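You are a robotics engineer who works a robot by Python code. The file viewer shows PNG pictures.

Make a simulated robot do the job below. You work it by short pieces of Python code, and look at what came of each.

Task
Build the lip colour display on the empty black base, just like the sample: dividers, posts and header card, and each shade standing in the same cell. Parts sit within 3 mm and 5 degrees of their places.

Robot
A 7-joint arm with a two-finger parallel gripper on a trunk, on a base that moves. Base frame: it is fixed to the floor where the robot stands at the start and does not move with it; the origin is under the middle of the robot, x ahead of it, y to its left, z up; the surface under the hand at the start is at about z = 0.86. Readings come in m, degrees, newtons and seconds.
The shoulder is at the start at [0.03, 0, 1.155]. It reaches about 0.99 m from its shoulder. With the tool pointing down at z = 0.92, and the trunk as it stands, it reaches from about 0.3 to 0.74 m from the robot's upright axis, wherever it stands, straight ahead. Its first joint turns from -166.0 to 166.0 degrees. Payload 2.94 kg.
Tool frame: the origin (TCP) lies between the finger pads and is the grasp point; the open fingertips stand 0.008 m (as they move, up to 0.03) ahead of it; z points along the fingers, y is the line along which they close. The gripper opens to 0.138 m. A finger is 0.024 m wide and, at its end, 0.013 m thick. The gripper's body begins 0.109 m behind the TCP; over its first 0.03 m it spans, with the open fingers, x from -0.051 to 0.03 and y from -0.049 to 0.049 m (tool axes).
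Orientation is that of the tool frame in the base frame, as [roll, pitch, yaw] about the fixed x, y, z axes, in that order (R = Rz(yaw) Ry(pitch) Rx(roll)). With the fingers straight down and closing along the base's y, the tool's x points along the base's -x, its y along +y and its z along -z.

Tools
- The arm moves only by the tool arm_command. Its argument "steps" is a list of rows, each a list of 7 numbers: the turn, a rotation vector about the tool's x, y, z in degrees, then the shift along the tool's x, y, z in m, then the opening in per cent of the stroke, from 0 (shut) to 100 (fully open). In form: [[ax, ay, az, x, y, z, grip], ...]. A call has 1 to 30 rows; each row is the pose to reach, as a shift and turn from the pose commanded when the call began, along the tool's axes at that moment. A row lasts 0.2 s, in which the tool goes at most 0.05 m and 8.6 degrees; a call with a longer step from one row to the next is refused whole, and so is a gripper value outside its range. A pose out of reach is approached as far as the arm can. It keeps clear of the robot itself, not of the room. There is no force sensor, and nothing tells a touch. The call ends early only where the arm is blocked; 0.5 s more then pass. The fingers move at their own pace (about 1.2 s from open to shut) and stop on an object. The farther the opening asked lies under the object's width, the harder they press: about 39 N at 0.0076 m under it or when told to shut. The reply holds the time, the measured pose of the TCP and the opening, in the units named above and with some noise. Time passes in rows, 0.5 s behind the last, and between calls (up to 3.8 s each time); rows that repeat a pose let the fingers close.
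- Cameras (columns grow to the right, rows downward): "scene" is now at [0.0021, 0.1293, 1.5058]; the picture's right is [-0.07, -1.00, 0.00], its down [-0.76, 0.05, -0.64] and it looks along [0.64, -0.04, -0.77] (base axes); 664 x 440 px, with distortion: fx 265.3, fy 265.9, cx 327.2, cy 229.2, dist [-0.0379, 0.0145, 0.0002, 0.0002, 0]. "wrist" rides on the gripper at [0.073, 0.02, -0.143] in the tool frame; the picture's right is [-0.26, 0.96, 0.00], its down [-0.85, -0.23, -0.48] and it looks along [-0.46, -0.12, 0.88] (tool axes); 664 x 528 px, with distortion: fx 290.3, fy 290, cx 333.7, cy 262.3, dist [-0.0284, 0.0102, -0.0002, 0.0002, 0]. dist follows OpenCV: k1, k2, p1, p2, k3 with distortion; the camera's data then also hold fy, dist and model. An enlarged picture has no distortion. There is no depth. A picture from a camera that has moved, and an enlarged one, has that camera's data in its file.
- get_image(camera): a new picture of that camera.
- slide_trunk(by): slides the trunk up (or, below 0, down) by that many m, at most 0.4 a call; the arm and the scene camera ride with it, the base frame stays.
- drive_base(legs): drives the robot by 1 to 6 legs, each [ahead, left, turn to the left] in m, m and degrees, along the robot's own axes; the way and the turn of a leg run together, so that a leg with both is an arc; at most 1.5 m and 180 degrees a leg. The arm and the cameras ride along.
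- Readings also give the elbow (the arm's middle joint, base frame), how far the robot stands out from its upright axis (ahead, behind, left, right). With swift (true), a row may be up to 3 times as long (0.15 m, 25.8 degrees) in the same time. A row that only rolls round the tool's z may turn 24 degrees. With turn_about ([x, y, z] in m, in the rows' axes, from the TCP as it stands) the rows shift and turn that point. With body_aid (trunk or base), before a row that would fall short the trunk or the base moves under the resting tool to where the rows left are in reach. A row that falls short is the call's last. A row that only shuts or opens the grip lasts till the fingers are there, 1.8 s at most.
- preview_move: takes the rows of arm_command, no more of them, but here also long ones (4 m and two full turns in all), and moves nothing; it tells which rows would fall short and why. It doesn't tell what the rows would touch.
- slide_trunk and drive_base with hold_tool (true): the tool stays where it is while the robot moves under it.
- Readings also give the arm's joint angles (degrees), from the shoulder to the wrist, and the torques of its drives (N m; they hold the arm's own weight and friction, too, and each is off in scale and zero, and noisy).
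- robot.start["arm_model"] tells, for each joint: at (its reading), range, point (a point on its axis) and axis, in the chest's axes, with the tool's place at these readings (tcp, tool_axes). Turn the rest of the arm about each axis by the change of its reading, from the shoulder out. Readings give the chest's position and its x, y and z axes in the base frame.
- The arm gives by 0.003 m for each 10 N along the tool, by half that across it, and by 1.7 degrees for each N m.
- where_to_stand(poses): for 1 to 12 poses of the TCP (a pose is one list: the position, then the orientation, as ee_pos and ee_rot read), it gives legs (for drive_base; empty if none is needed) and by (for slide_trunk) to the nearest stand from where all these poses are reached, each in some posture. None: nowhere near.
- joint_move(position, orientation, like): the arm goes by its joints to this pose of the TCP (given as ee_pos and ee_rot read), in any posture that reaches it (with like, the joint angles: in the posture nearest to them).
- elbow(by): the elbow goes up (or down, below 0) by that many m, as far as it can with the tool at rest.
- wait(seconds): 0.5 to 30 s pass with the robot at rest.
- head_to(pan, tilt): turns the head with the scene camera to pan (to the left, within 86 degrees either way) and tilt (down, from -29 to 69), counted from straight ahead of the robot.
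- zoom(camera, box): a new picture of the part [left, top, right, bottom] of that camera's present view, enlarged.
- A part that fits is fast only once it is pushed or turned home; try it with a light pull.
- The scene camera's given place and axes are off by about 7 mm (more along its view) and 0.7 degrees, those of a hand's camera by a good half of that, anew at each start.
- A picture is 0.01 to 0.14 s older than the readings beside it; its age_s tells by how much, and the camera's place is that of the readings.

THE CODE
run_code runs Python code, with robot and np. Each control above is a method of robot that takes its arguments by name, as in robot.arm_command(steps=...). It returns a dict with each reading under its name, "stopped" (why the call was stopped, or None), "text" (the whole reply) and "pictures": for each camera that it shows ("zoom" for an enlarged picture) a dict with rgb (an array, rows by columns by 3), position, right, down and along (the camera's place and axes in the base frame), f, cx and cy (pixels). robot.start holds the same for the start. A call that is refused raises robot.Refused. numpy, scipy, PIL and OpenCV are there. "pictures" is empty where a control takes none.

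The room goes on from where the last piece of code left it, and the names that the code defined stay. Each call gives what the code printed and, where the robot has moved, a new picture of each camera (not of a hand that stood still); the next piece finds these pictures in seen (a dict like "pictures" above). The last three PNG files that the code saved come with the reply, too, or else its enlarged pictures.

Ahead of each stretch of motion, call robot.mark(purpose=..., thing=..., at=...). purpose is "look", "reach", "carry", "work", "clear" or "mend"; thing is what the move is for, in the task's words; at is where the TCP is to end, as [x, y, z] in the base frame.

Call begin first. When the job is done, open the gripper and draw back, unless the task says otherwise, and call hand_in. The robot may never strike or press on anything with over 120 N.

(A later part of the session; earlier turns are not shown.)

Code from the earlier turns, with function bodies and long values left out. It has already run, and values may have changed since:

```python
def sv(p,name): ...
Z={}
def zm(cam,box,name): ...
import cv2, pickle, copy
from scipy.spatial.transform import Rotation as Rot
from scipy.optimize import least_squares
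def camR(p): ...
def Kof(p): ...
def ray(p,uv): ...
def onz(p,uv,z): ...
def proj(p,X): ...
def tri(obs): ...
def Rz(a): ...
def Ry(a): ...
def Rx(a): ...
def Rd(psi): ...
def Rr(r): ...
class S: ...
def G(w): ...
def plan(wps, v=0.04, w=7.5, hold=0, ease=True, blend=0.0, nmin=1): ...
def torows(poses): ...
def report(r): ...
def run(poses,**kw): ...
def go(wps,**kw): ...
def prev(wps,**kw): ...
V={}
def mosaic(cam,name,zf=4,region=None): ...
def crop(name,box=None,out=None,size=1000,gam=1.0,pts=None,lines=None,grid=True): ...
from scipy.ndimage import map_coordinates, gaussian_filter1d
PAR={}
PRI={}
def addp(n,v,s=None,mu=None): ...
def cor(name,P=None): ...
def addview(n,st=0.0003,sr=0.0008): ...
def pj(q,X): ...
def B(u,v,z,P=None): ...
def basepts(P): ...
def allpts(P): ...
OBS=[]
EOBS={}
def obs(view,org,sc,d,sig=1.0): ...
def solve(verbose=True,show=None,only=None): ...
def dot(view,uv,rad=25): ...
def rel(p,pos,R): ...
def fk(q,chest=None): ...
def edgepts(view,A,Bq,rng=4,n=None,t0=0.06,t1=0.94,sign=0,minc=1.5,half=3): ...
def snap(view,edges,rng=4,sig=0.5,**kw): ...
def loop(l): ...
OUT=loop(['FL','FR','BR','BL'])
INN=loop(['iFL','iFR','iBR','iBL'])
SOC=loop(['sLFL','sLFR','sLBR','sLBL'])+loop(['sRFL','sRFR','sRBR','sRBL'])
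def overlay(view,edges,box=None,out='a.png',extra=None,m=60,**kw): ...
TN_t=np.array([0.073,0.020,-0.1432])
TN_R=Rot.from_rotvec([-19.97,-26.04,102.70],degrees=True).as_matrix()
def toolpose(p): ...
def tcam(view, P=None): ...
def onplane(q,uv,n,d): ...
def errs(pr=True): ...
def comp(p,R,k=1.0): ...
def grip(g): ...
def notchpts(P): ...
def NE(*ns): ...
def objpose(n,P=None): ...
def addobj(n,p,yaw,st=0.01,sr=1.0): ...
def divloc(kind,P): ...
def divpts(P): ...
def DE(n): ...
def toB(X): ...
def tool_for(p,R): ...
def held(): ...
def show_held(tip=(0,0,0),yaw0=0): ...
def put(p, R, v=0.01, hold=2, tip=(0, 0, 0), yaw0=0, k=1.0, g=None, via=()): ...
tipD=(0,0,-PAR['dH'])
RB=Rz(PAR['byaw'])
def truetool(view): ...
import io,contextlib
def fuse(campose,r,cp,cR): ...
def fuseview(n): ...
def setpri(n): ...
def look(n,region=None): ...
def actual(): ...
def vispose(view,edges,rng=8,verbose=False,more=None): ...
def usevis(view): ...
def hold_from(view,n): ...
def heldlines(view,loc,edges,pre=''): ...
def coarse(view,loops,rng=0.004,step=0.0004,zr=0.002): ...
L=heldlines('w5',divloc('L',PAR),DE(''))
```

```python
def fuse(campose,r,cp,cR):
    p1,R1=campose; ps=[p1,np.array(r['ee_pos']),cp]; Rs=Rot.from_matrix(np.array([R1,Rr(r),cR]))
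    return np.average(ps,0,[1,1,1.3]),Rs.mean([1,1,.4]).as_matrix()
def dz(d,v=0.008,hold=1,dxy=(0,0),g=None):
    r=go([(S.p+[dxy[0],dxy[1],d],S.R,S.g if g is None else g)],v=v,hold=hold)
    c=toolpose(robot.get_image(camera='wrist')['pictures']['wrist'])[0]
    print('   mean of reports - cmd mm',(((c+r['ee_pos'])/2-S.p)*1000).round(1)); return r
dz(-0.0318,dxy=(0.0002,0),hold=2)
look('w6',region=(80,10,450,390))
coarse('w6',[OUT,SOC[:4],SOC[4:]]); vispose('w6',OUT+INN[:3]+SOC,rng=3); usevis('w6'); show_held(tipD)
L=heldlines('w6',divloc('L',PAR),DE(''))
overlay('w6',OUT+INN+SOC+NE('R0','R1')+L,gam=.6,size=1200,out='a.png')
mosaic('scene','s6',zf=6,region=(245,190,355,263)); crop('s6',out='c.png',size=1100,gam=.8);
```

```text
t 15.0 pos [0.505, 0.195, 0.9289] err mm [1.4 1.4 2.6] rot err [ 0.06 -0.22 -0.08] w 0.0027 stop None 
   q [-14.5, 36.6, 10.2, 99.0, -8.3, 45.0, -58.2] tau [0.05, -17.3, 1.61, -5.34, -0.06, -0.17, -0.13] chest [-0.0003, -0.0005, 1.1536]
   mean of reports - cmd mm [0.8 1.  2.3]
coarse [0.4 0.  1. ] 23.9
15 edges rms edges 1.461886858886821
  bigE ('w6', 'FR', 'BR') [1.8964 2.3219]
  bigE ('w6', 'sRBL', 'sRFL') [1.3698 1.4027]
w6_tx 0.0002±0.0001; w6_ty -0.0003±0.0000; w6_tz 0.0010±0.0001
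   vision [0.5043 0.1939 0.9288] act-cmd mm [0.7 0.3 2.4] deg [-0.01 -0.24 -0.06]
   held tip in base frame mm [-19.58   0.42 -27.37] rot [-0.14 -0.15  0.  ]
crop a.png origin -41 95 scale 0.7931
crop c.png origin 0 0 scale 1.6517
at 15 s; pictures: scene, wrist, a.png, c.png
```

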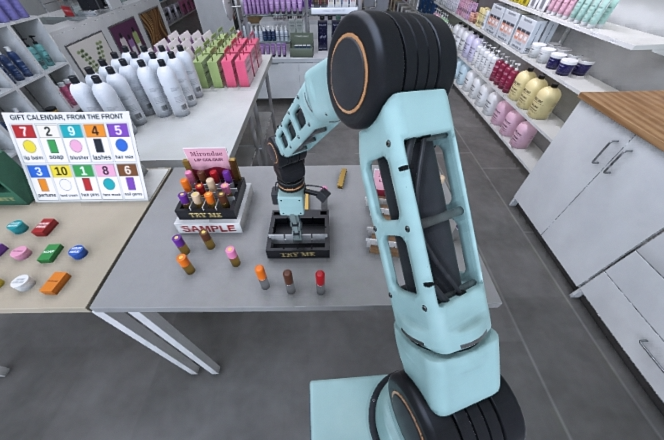

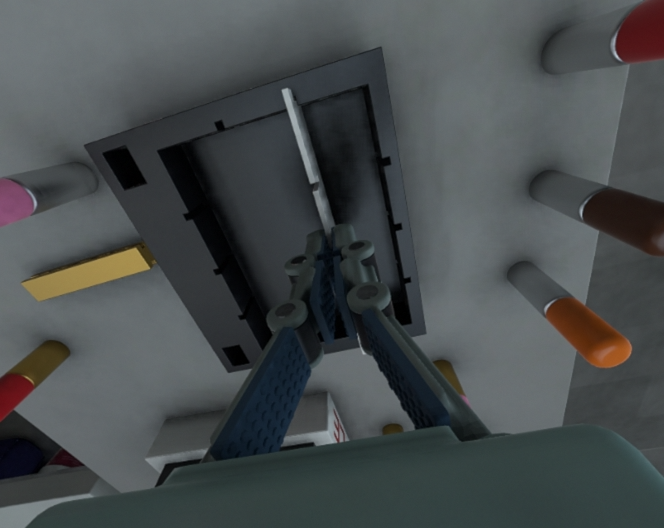

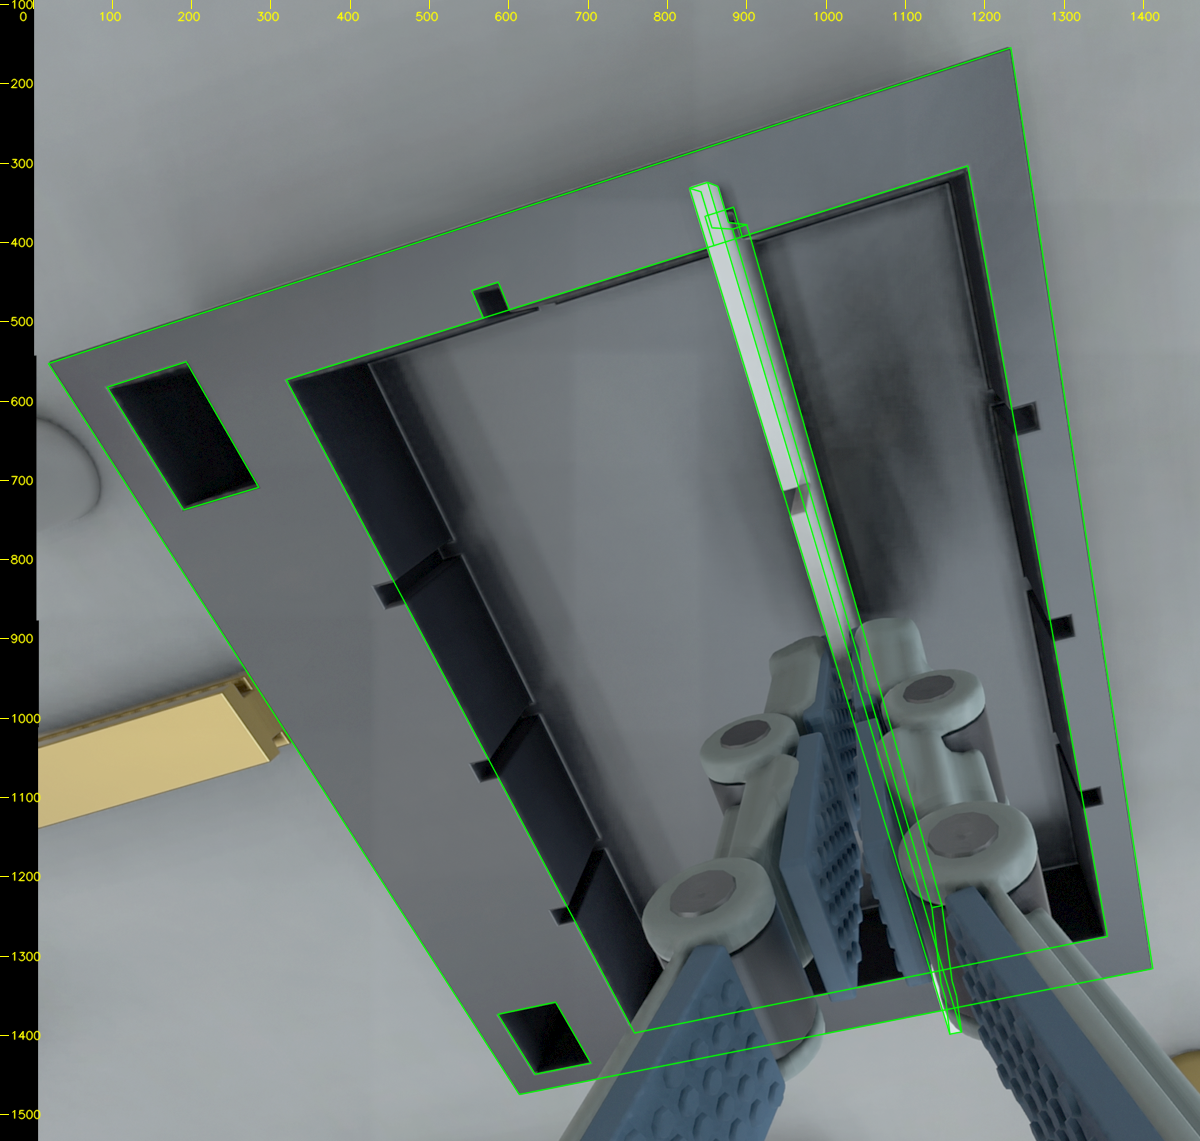

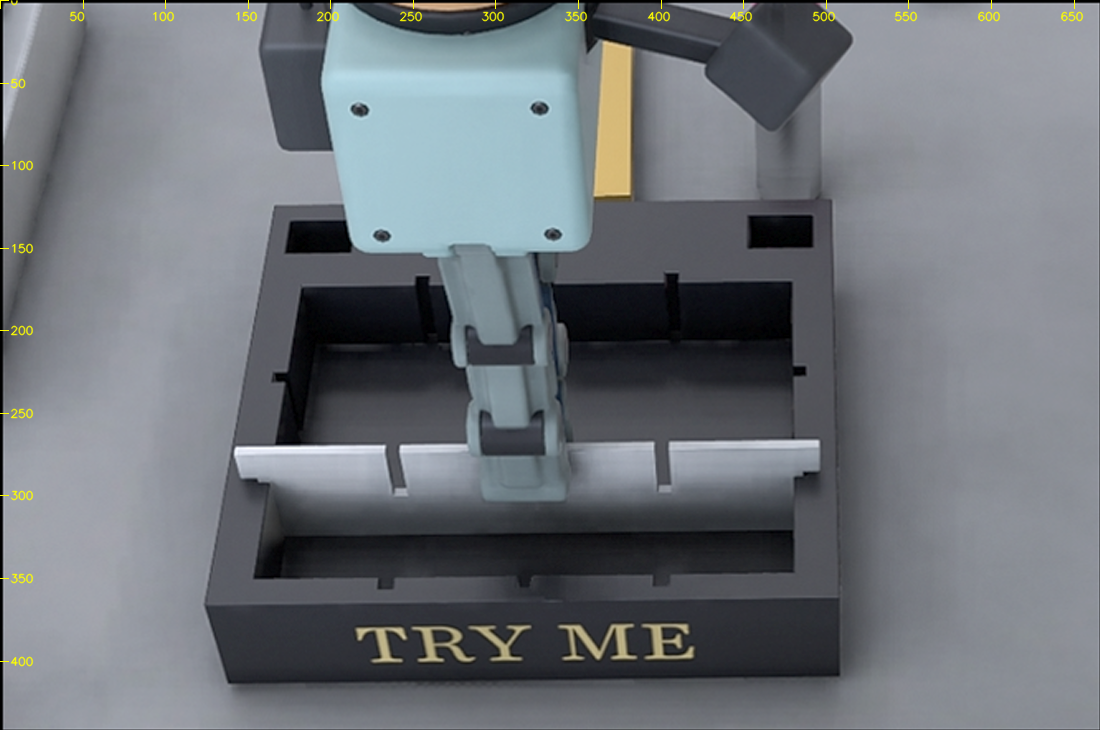

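```python
V['smp']=dict(Z['sample'],cam='scene',r=None)
q=cor('smp'); k=1.8072
loc={'FL':(-PAR['bf'],PAR['bw'],0),'FR':(-PAR['bf'],-PAR['bw'],0),'BR':(PAR['bb'],-PAR['bw'],0),'bFL':(-PAR['bf'],PAR['bw'],PAR['zt']-PAR['bz']),'bFR':(-PAR['bf'],-PAR['bw'],PAR['zt']-PAR['bz']),'bBR':(PAR['bb'],-PAR['bw'],PAR['zt']-PAR['bz'])}
uv={'FL':(275,565),'FR':(752,562),'BR':(835,298),'bFL':(319,634),'bFR':(778,631),'bBR':(856,368)}
f=lambda x:np.concatenate([pj(q,x[:3]+Rz(x[3])@loc[n])-np.array(uv[n])/k for n in loc])
so=least_squares(f,[0.66,0.47,0.96,-3]); SM=so.x; print(SM,so.fun.round(1))
def smp(uvk,u):
    n=Rz(SM[3])[:,0]; X=onplane(q,np.array(uvk)/k,n,n@SM[:3]+u); return ((Rz(SM[3]).T@(X-SM[:3]))*1000).round(1)
print('div front ear',smp((757,452),-.0186),'back',smp((780,386),.0214))
print('post R front top',smp((716,165),.075),smp((761,163),.075),'post L',smp((335,170),.075),smp((383,167),.075))
print('card',smp((338,62),.082),smp((690,60),.082))
print('dots',[((Rz(SM[3]).T@(allpts(PAR)[n]-SM[:3]))*1000).round(1) for n in('smp00','smp01','smp03')])
q6=cor('s6'); n=RB[:,0]
print('mine',[(toB(onplane(q6,np.array(u)/1.6517,n,n@B(-.0182,0,0)))*1000).round(1) for u in((235,446),(819,439))])
```

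```text
[ 0.6621  0.4743  0.9464 -3.5297] [ 0.3  0.  -0.6 -0.4  0.2 -0.4  0.1  0.7 -0.2  0.3  0.2 -0.1]
div front ear [-18.6 -86.   12.2] back [ 21.4 -86.5  12.4]
post R front top [ 75.  -67.3  81.8] [ 75.  -85.5  82.6] post L [75.  85.5 80.7] [75.  65.8 82. ]
card [ 82.   68.3 124.8] [ 82.  -67.7 124.6]
dots [array([-39.6,  60.3,  42.3]), array([-39.6,  20.7,  42.3]), array([-39.3, -58.8,  42. ])]
mine [array([-18.2,  87.1,  12.4]), array([-18.2, -86.3,  12.4])]
at 15 s; pictures: none, as the robot has not moved
```

```python
k=.4795
for xd in (0.013,0.015):
  print('x',xd)
  q=tcam('w2')
  for n,uv in [('distL',(1158,1072)),('distR',(1525,981)),('midL',(1085,1268)),('midR',(1591,1153))]: print(' w20',n,onplane(q,uv,(1,0,0),xd)*1000)
  q=tcam('w0')
  for n,uv in [('distL',(316/k,611/k)),('distR',(1020/k,443/k)),('midL',(195/k,748/k)),('midR',(1187/k,541/k))]: print(' w138',n,onplane(q,uv,(1,0,0),xd)*1000)
q=tcam('w2')
for n,uv in [('tipR out',(1495,903)),('distR out',(1593,985)),('midR out',(1682,1165)),('prox',(840/k,655/k)),('prox',(900/k,742/k)),('prox',(975/k,843/k)),('proxL',(480/k,705/k)),('proxL',(400/k,860/k))]: print(n,onplane(q,uv,(1,0,0),0.011)*1000)
D=allpts(PAR)
for n in ('d0','d1','d3','d4','c'):
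    L,R=D[n+'L'],D[n+'R']; print(n,(L+R)/2,np.linalg.norm(L-R),np.degrees(np.arctan2(-(L-R)[0],(L-R)[1])))
crop('w2',(750,1200,2100,1950),size=1350,gam=.7);
```

```text
x 0.013
 w20 distL [ 13.     -23.3891 -10.8431]
 w20 distR [ 13.      24.1068 -10.536 ]
 w20 midL [ 13.     -24.4733 -50.3145]
 w20 midR [ 13.      25.2678 -50.1268]
 w138 distL [ 13.     -81.7544 -32.1845]
 w138 distR [ 13.      82.9838 -31.2725]
 w138 midL [ 13.     -83.0683 -71.3817]
 w138 midR [ 13.      84.0249 -71.2416]
x 0.015
 w20 distL [ 15.     -21.9689 -15.0965]
 w20 distR [ 15.      23.9684 -14.7995]
 w20 midL [ 15.     -23.0175 -53.2727]
 w20 midR [ 15.      25.0913 -53.0911]
 w138 distL [ 15.     -78.4189 -35.7376]
 w138 distR [ 15.      80.9132 -34.8555]
 w138 midL [ 15.     -79.6897 -73.6485]
 w138 midR [ 15.      81.9202 -73.513 ]
tipR out [11.     23.3875 22.6475]
distR out [ 11.      31.9042 -11.9911]
midR out [ 11.      32.8666 -52.255 ]
prox [ 11.      31.5815 -77.8899]
prox [ 11.      34.1718 -93.873 ]
prox [  11.       36.7243 -106.6928]
proxL [ 11.     -27.4493 -73.067 ]
proxL [ 11.     -31.3318 -98.0582]
d0 [ 0.4678 -0.0706  0.9074] 0.13384113587595325 -14.670791506998473
d1 [ 0.511  -0.082   0.9073] 0.13401219475035356 -14.753786673309639
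d3 [ 0.5981 -0.1047  0.9073] 0.13383641173408115 -14.954976551868597
d4 [ 0.6412 -0.1159  0.9077] 0.17356265217354733 -14.734897319003833
c [ 0.683  -0.1267  0.9933] 0.13548438630522933 -15.248676297300825
crop None origin 750 1200 scale 1.0
at 15 s; pictures: crop.png
```

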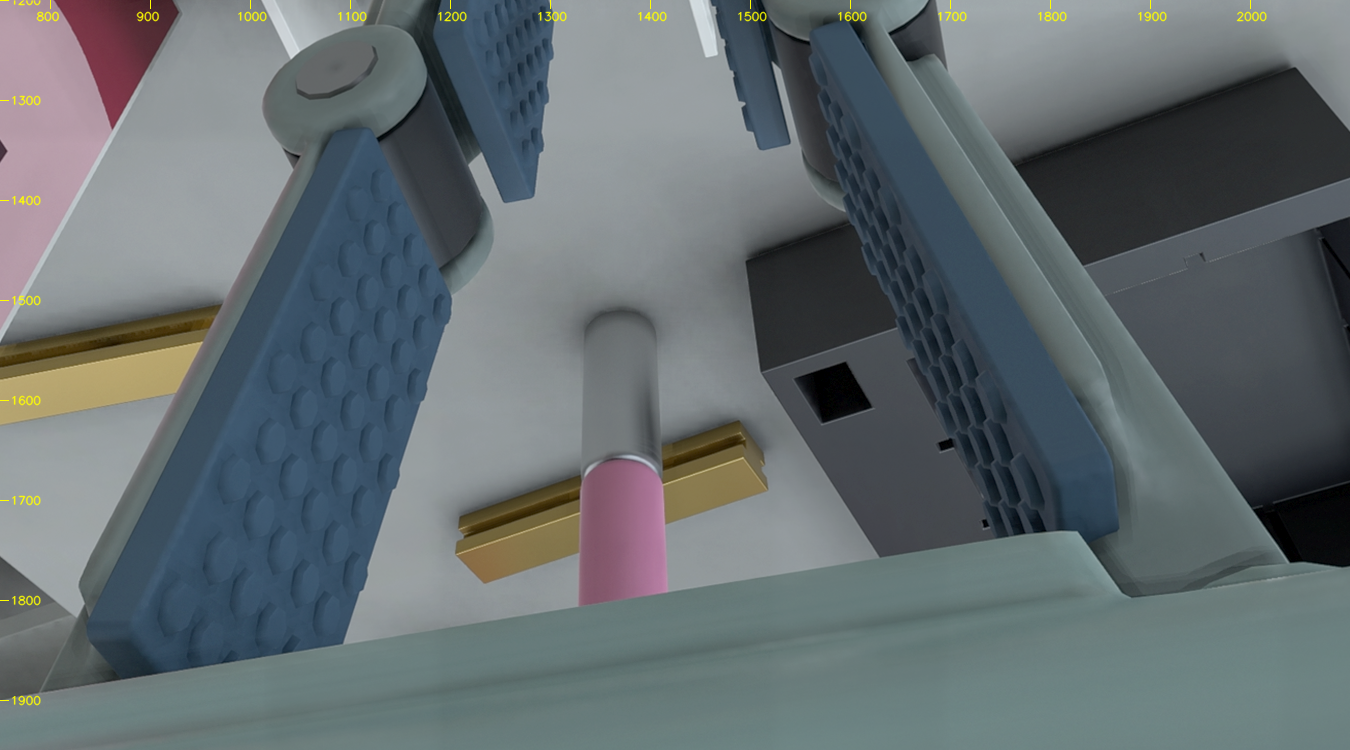

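```python
robot.mark(purpose='clear',thing='long divider',at=(S.p+[0,0,0.04]).tolist())
go([(S.p+[0,0,0.002],S.R,G(0.016))],nmin=2,ease=False)
robot.mark(purpose='reach',thing='second long divider',at=[0.6402,-0.1156,0.921])
g=G(0.016); T=np.array([0.6402,-0.1156,0.921])
r=go([(S.p+[0,0,0.03],S.R,g,0.025),(S.p+[0.01,-0.03,0.05],S.R,g),(T+[-0.012,0.03,0.055],Rd(76),g),(T+[0,0,0.035],Rd(75.3),g,0.025),(T,Rd(75.3),g,0.015)],hold=2); errs()
look('w7',region=(100,50,560,400)); crop('w7',size=1300);
```

```text
t 15.7 pos [0.5046, 0.1951, 0.9288] err mm [1.  1.5 0.5] rot err [ 0.05 -0.32 -0.08] w 0.0161 stop None 
   q [-14.5, 36.5, 10.2, 99.1, -8.3, 44.8, -58.2] tau [0.4, -19.55, 1.93, -6.13, 0.04, -0.05, -0.1] chest [0.0, -0.0003, 1.1535]
t 19.3 pos [0.6408, -0.1155, 0.9216] err mm [0.6 0.1 0.6] rot err [-0.03 -0.1   0.  ] w 0.0161 stop None 
   q [13.4, 52.3, 4.7, 69.5, -4.4, 58.5, -83.5] tau [0.31, -23.72, 1.47, -6.59, -0.03, -0.21, -0.09] chest [0.0, -0.0003, 1.1537]
   actual [ 0.6405 -0.1155  0.9214] rot vs down [-0.06  0.05 75.28] act-cmd mm [0.3 0.1 0.4] deg [-0.06 -0.05 -0.02]
crop None origin 0 0 scale 0.6911
at 19 s; pictures: scene, wrist, crop.png
```

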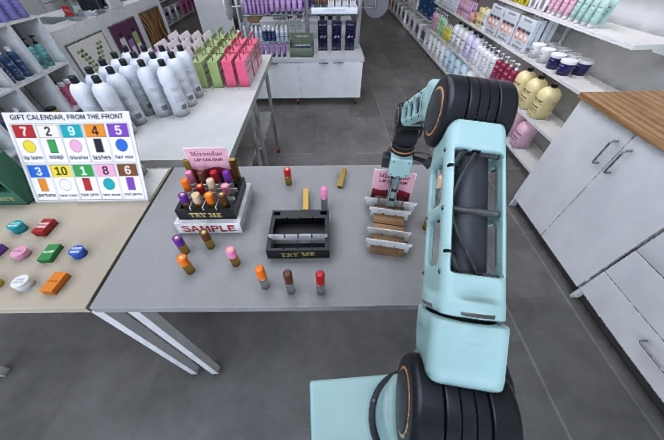

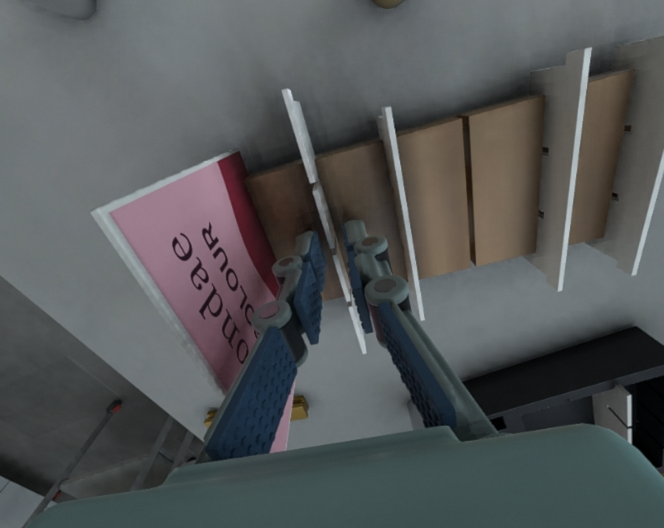

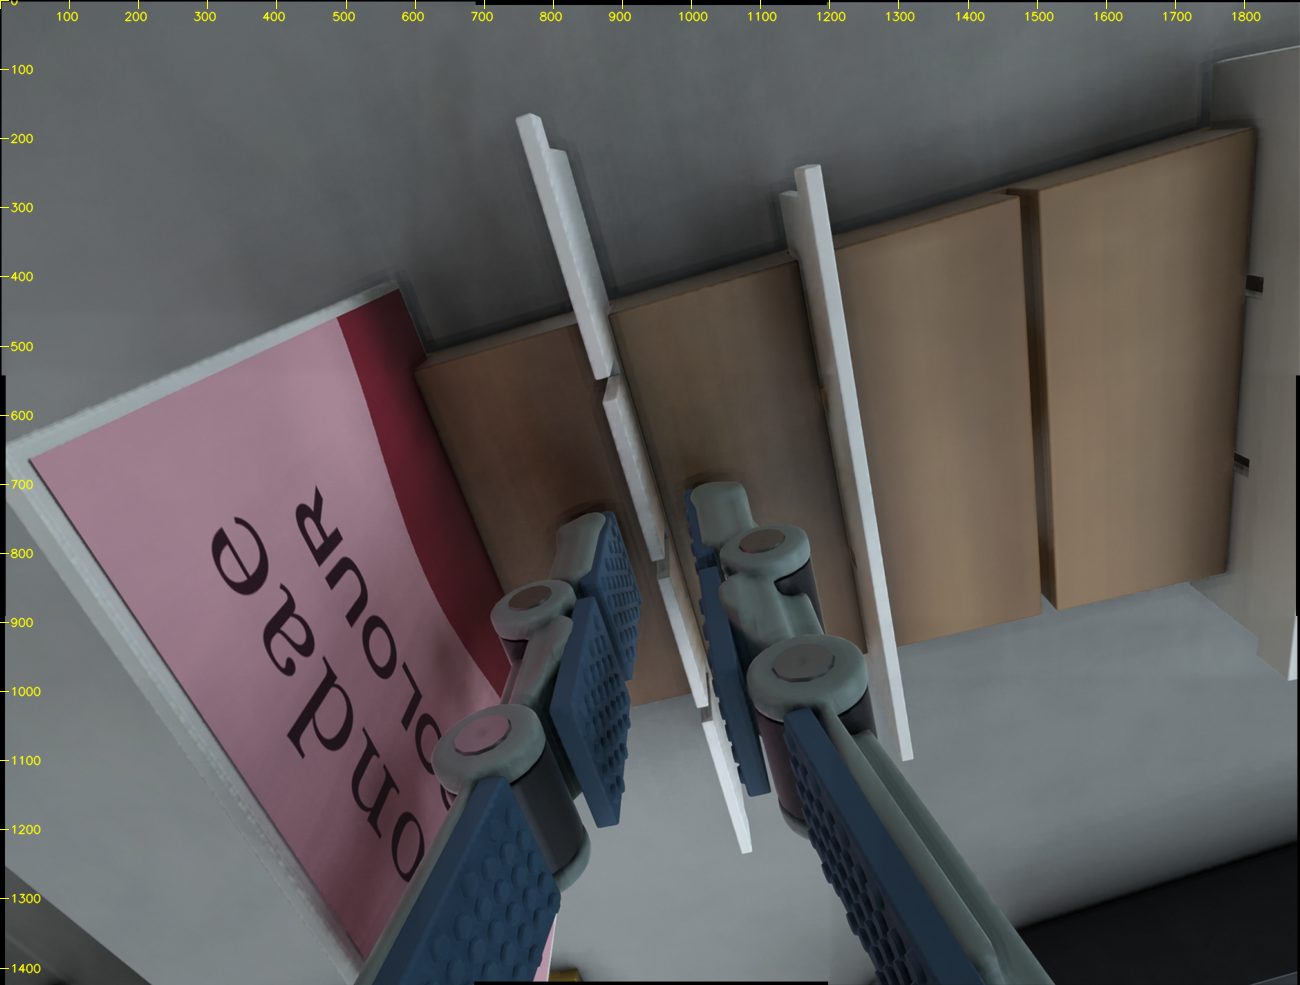

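```python
obs('w7',(0,0),.6911,dict(d4R=(515,118),d4L=(742,853),d3R=(806,166),d3L=(903,761),d1L=(1288,681)),1.5)
grip(0)
look('w8',region=(240,70,400,370))
def samecrop(v,ref,box):
    d=np.array([V[v]['cx']-V[ref]['cx'],V[v]['cy']-V[ref]['cy']]); return np.array(box)+np.r_[d,d]
def heldoverlay(view,loc,edges,box,out,size=1000,gam=1.0):
    q=tcam(view); L=[(pj(q,S.hp+S.hR@np.array(loc[a])),pj(q,S.hp+S.hR@np.array(loc[b]))) for a,b in edges]
    return crop(view,box,out=out,lines=L,size=size,gam=gam)
heldoverlay('w8',divloc('L',PAR),DE(''),samecrop('w8','w4',(720,320,1020,820)),'a.png',1250)
heldoverlay('w8',divloc('L',PAR),DE(''),samecrop('w8','w4',(1000,1250,1250,1500)),'b.png',750);
```

```text
t 20.1 pos [0.6408, -0.1155, 0.9213] err mm [0.6 0.1 0.3] rot err [-0.03 -0.1   0.  ] w 0.0028 stop None 
   q [13.4, 52.3, 4.7, 69.5, -4.4, 58.5, -83.5] tau [0.14, -23.93, 1.42, -6.99, 0.01, -0.13, -0.05] chest [0.0, -0.0003, 1.1536]
crop a.png origin 105 30 scale 2.5
crop b.png origin 385 960 scale 3.0
at 20 s; pictures: scene, wrist, a.png, b.png
```

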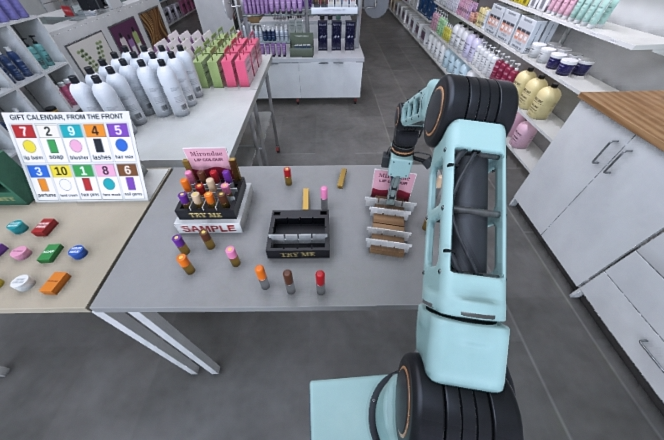

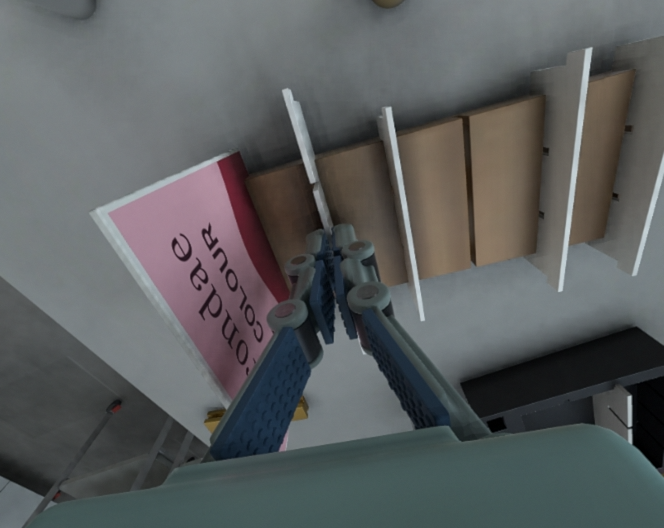

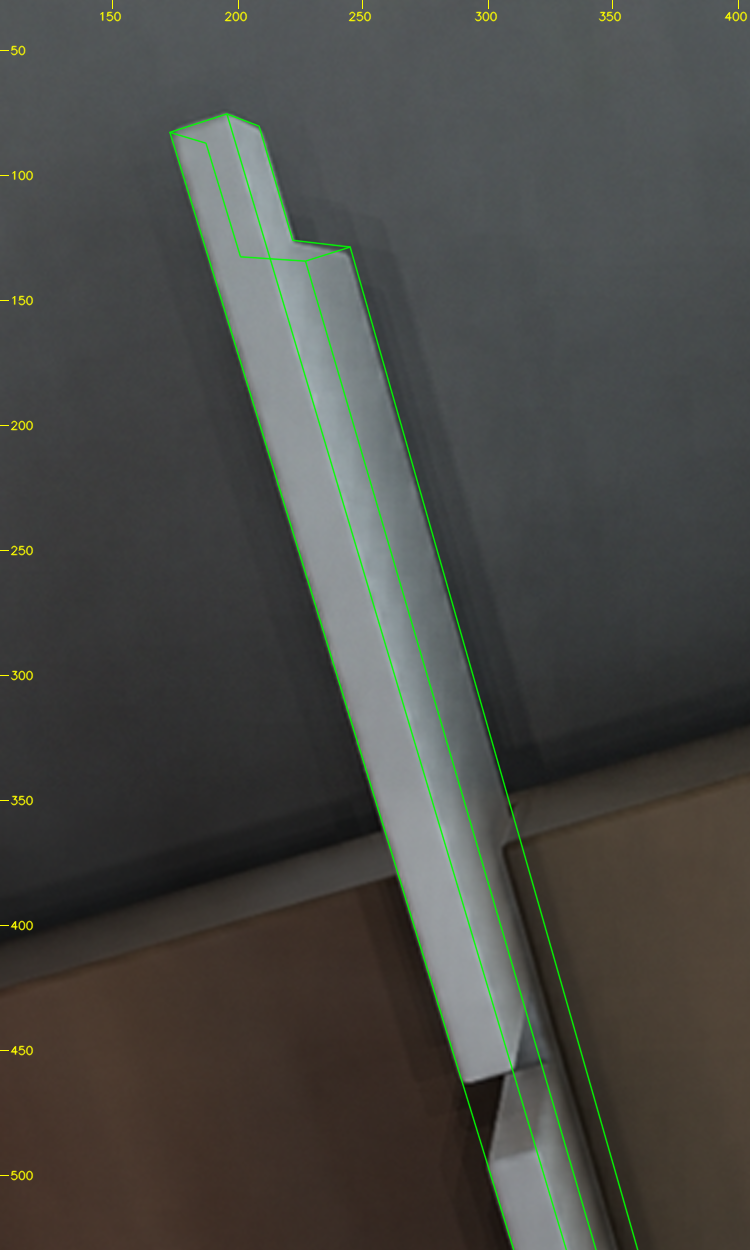

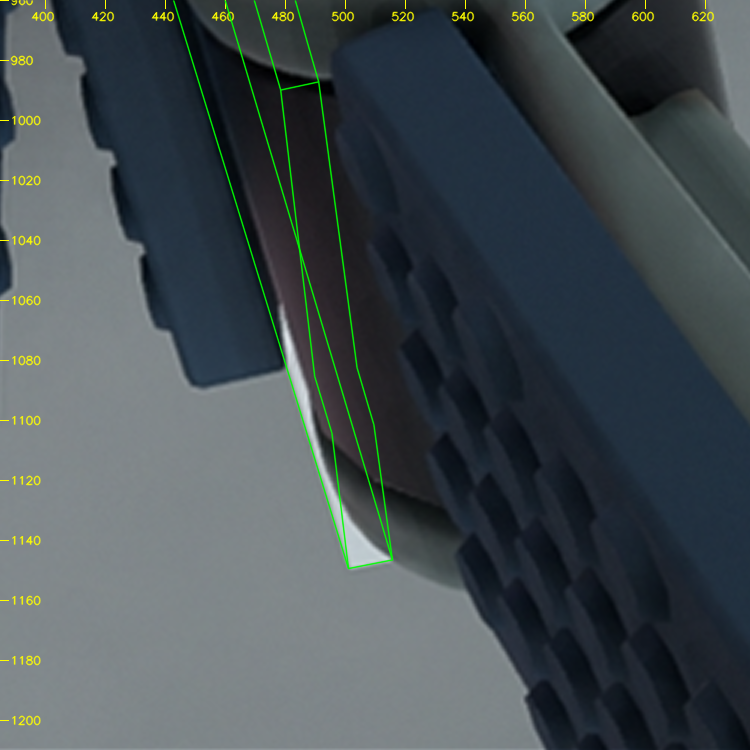

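```python
RB=Rz(PAR['byaw'])
tp,tR=tool_for(B(0.02,0,PAR['bz']+0.003+PAR['dH']),RB); tp=tp-[0.0004,0,0]; tR=Rot.from_rotvec([0.1,0.15,0.03],degrees=True).as_matrix()@tR
robot.mark(purpose='carry',thing='second long divider',at=[*tp[:2],0.929])
r=go([(S.p+[0,0,0.03],S.R,0,0.02),(S.p+[-0.004,0,0.06],S.R,0,0.03),((0.58,-0.03,0.99),Rd(78),0),(tp+[0,-0.02,0.028],tR,0),(tp+[0,0,0.016],tR,0,0.02),(tp,tR,0,0.012)],hold=3); errs()
def basefix(n,region,edges=None,out='a.png',extra=(),loops=None,**kw):
    look(n,region=region); coarse(n,loops or [OUT,SOC[:4],SOC[4:]],rng=0.003)
    vispose(n,edges or (OUT[:1]+OUT[2:]+INN[:3]+SOC),rng=3); usevis(n)
basefix('w9',(130,20,520,370)); show_held(tipD)
L=heldlines('w9',divloc('L',PAR),DE(''))
overlay('w9',OUT+INN+SOC+NE('R0','R1')+L,gam=.6,size=1200,out='a.png')
c=pj(cor('w9'),B(0.02,-0.08,PAR['bz'])); overlay('w9',OUT+INN+SOC+NE('R0','R1')+L,box=(*(c-130),*(c+130)),gam=.6,size=800,out='b.png');
```

```text
t 23.8 pos [0.5427, 0.1909, 0.9591] err mm [-0.9 -0.2 -0. ] rot err [ 0.13 -0.09 -0.14] w 0.0028 stop None 
   q [-13.3, 38.2, 9.7, 89.6, -6.8, 52.6, -61.5] tau [0.21, -20.86, 1.98, -6.71, 0.01, -0.09, -0.08] chest [0.0, -0.0003, 1.1536]
   actual [0.5433 0.1913 0.9595] rot vs down [ 0.1  -0.55 86.62] act-cmd mm [-0.2  0.2  0.4] deg [ 0.08 -0.08 -0.12]
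coarse [-0.2 -0.2  0. ] 16.7
10 edges rms edges 0.9285000265084933
  prior w6_tz 0.00102 2.5
w9_tx -0.0001±0.0001; w9_ty -0.0004±0.0001; w9_tz 0.0001±0.0001
   vision [0.5432 0.1909 0.9596] act-cmd mm [-0.3 -0.2  0.5] deg [ 0.05 -0.09 -0.12]
   held tip in base frame mm [19.22 -0.06  3.43] rot [ 0.14  0.07 -0.09]
crop a.png origin 130 6 scale 0.8499
crop b.png origin 558 225 scale 3.0769
at 24 s; pictures: scene, wrist, a.png, b.png
```

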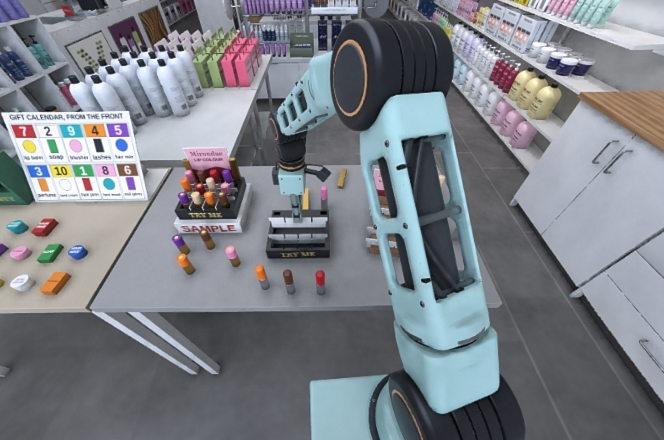

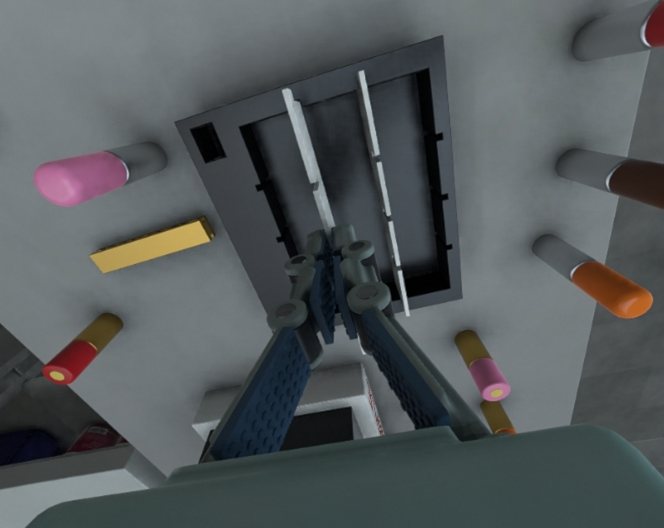

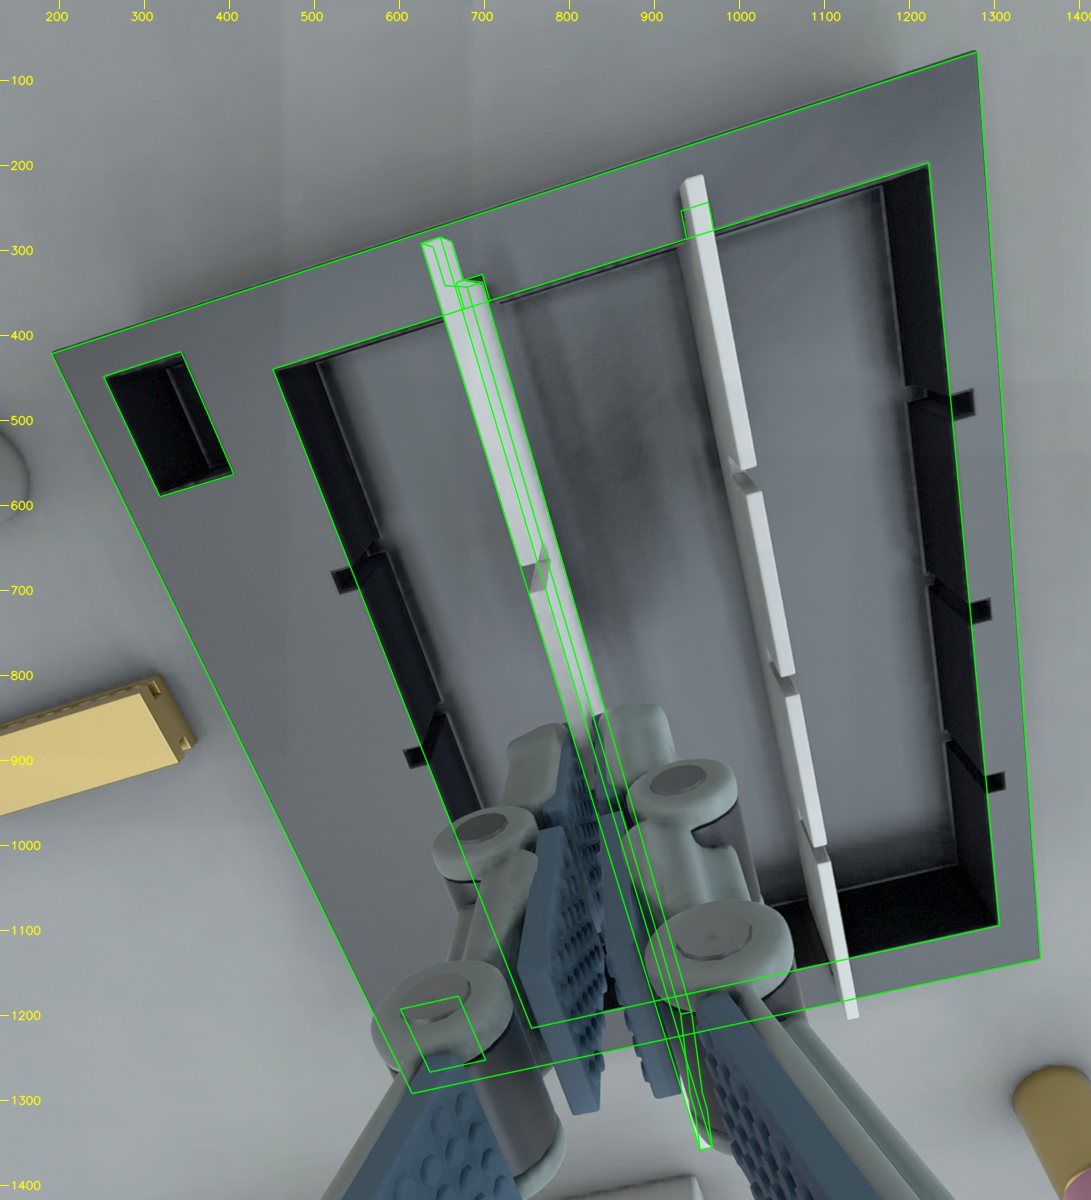

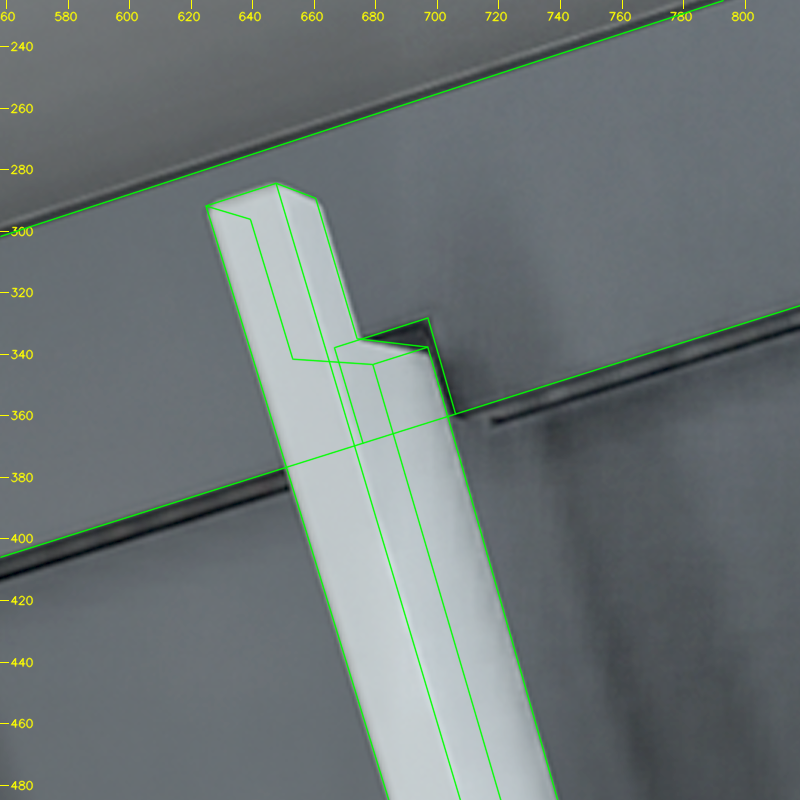

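```python
p0=S.p.copy()
r=go([(p0+[0.0006,0,-0.001],S.R,0,0.002),(p0+[0.0005,0,-0.0325],S.R,0,0.008)],hold=2,ease=False)
basefix('w10',(110,10,520,380)); show_held(tipD)
L=heldlines('w10',divloc('L',PAR),DE(''))
overlay('w10',OUT+INN+SOC+L,gam=.6,size=1200,out='a.png')
mosaic('scene','s10',zf=6,region=(245,190,355,263)); crop('s10',out='c.png',size=1100,gam=.8);
```

```text
t 25.3 pos [0.5442, 0.1913, 0.9304] err mm [0.1 0.2 3.8] rot err [-0.17 -0.17 -0.14] w 0.0028 stop None 
   q [-13.8, 41.2, 9.3, 90.0, -7.6, 49.3, -60.9] tau [0.12, -18.22, 1.16, -5.21, -0.09, -0.09, 0.0] chest [-0.0004, -0.0004, 1.1537]
coarse [0.6 0.2 0. ] 14.6
9 edges rms edges 1.0811037602739064
  prior w6_tz 0.00102 2.5
w10_tx 0.0001±0.0001; w10_ty 0.0001±0.0000; w10_tz 0.0008±0.0001
   vision [0.5444 0.1915 0.9292] act-cmd mm [0.4 0.5 2.6] deg [-0.16 -0.14 -0.12]
   held tip in base frame mm [ 20.45   0.43 -26.94] rot [-0.06  0.01 -0.09]
crop a.png origin 106 -21 scale 0.79
crop c.png origin 0 0 scale 1.6517
at 25 s; pictures: scene, wrist, a.png, c.png
```

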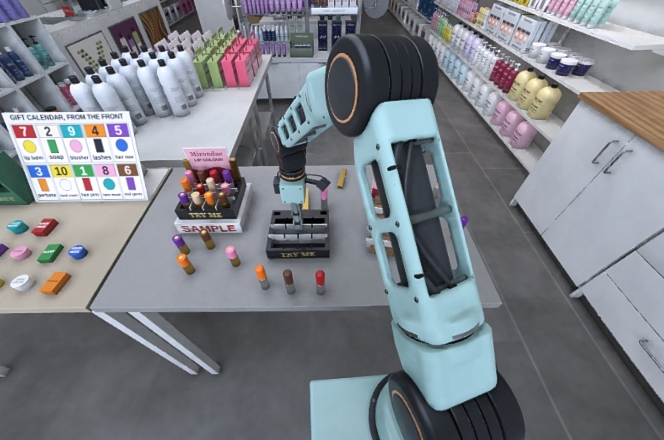

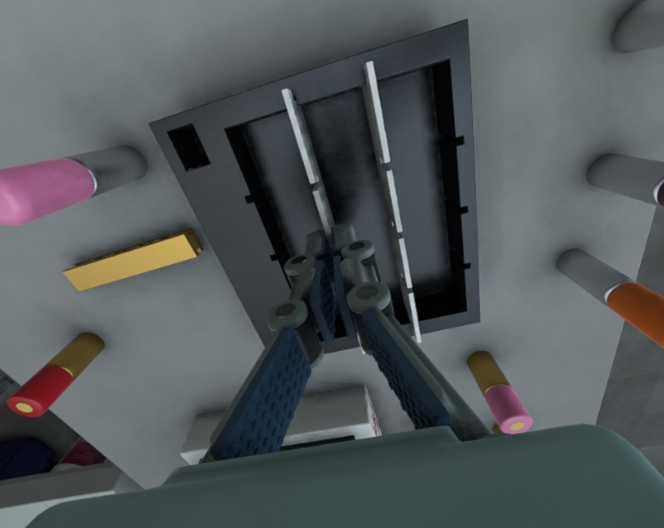

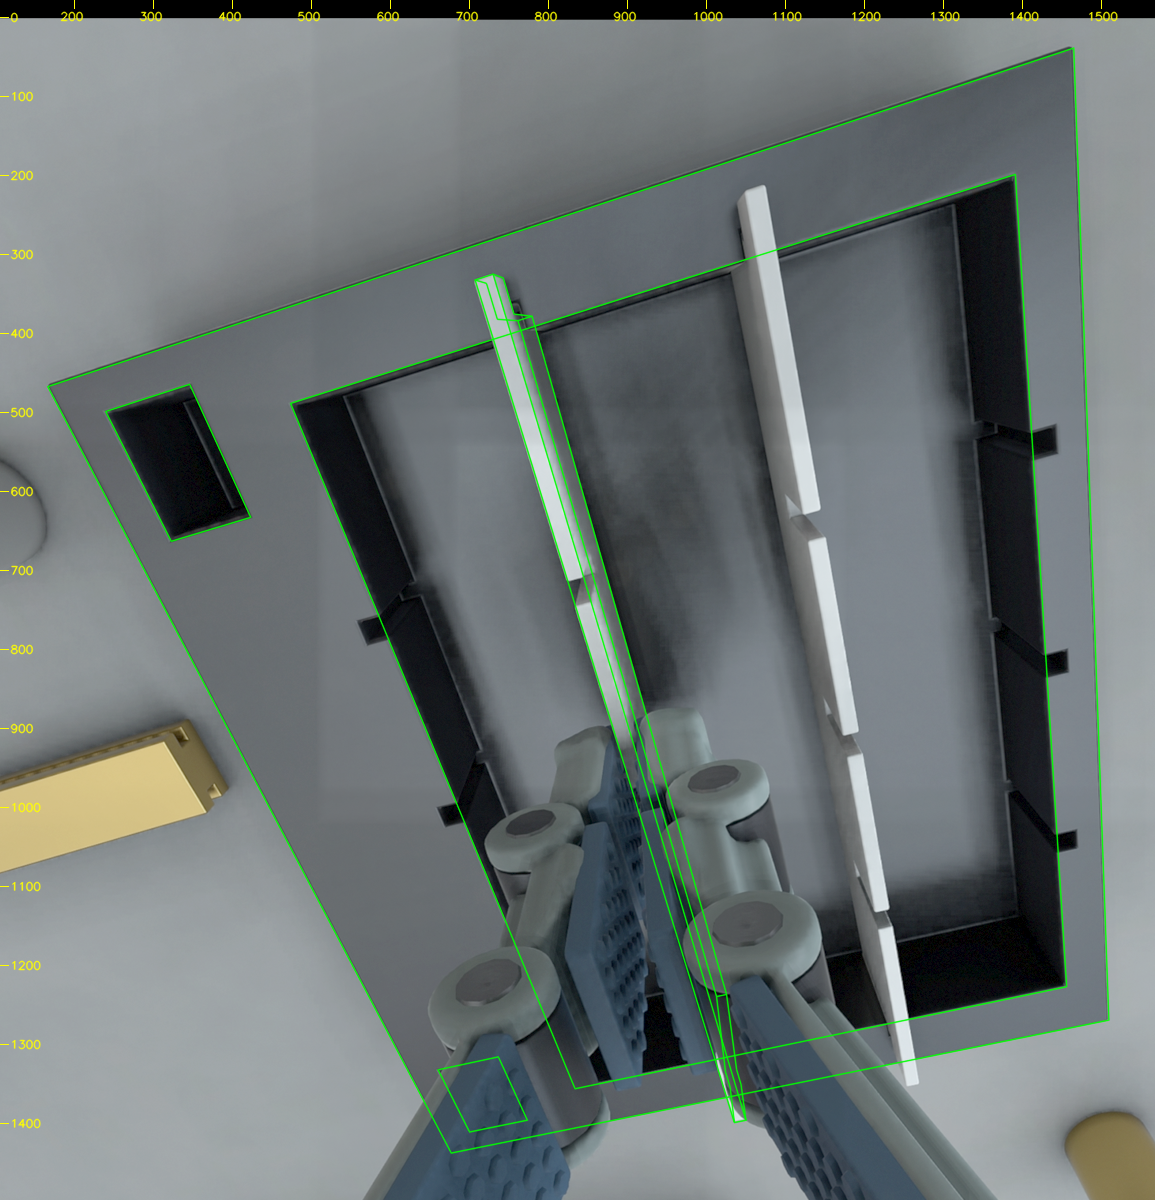

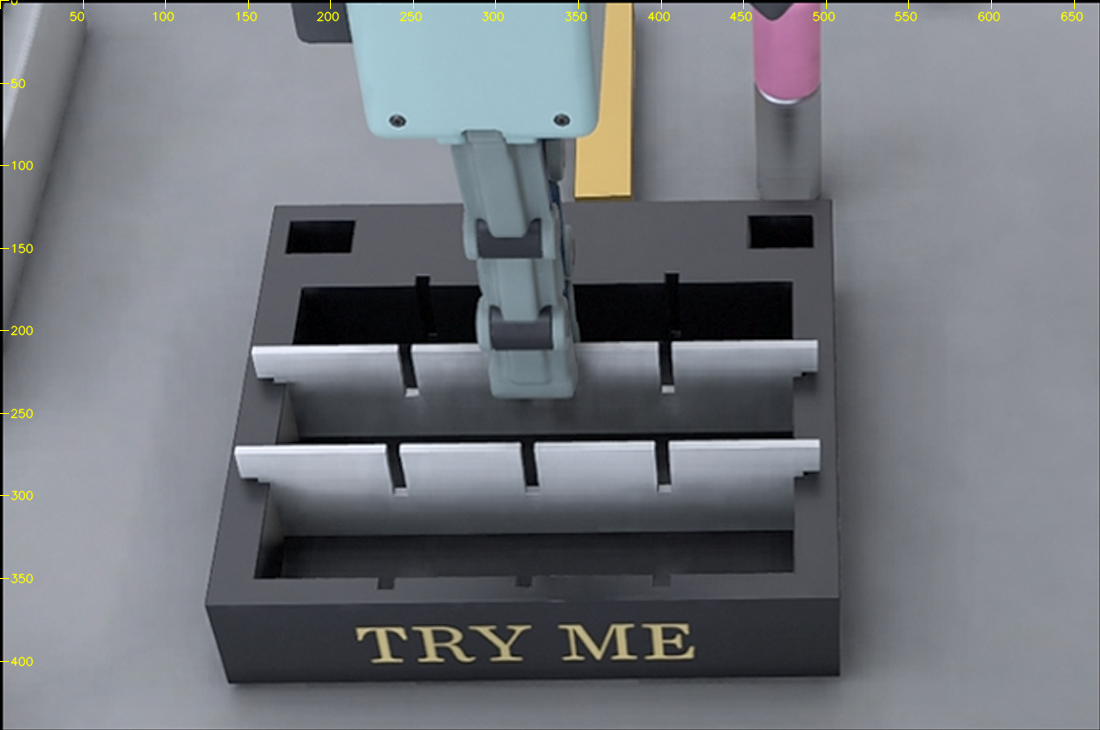

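```python
def release(thing,w,up=0.002):
    robot.mark(purpose='clear',thing=thing,at=(S.p+[0,0,0.04]).tolist())
    go([(S.p+[0,0,up],S.R,G(w))],nmin=2,ease=False)
def rackT(n):
    D=allpts(PAR); L,R=D[n+'L'],D[n+'R']; a=np.degrees(np.arctan2(-(L-R)[0],(L-R)[1])); nn=Rz(a)[:,0]
    T=(L+R)/2-0.0010*nn-[0.0002,0,0]; T[2]=0.921; return T,90+a
solve(False)
release('second long divider',0.016)
T,ps=rackT('d3'); print(T,ps); g=G(0.016)
robot.mark(purpose='reach',thing='short divider',at=T.tolist())
r=go([(S.p+[0,0,0.03],S.R,g,0.025),(S.p+[0.005,-0.03,0.05],S.R,g),(T+[-0.005,0.03,0.055],Rd(76),g),(T+[0,0,0.035],Rd(ps),g,0.025),(T,Rd(ps),g,0.015)],hold=2); errs()
look('w11',region=(230,70,400,370)); crop('w11',size=1200)
mosaic('scene','s11',zf=6,region=(245,190,355,263)); crop('s11',out='c.png',size=1100,gam=.8);
```

```text
t 26.2 pos [0.5434, 0.1915, 0.9322] err mm [-0.7  0.4  3.6] rot err [-0.27 -0.16 -0.14] w 0.0161 stop None 
   q [-13.9, 41.0, 9.2, 90.2, -7.7, 49.3, -60.8] tau [0.5, -21.15, 2.16, -6.59, 0.09, -0.03, -0.11] chest [0.0, -0.0003, 1.1536]
[ 0.5967 -0.1045  0.921 ] 75.27078183136699
t 29.5 pos [0.596, -0.1057, 0.9217] err mm [-0.7 -1.2  0.7] rot err [-0.24 -0.14  0.13] w 0.0161 stop None 
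   q [14.0, 45.4, 5.5, 83.0, -5.2, 51.7, -82.5] tau [0.12, -22.74, 1.49, -6.28, 0.04, -0.21, -0.07] chest [0.0, -0.0003, 1.1536]
   actual [ 0.5965 -0.1046  0.9208] rot vs down [-0.16  0.14 75.43] act-cmd mm [-0.2 -0.1 -0.2] deg [-0.17 -0.12  0.16]
crop None origin 0 0 scale 0.9901
crop c.png origin 0 0 scale 1.6517
at 30 s; pictures: scene, wrist, crop.png, c.png
```

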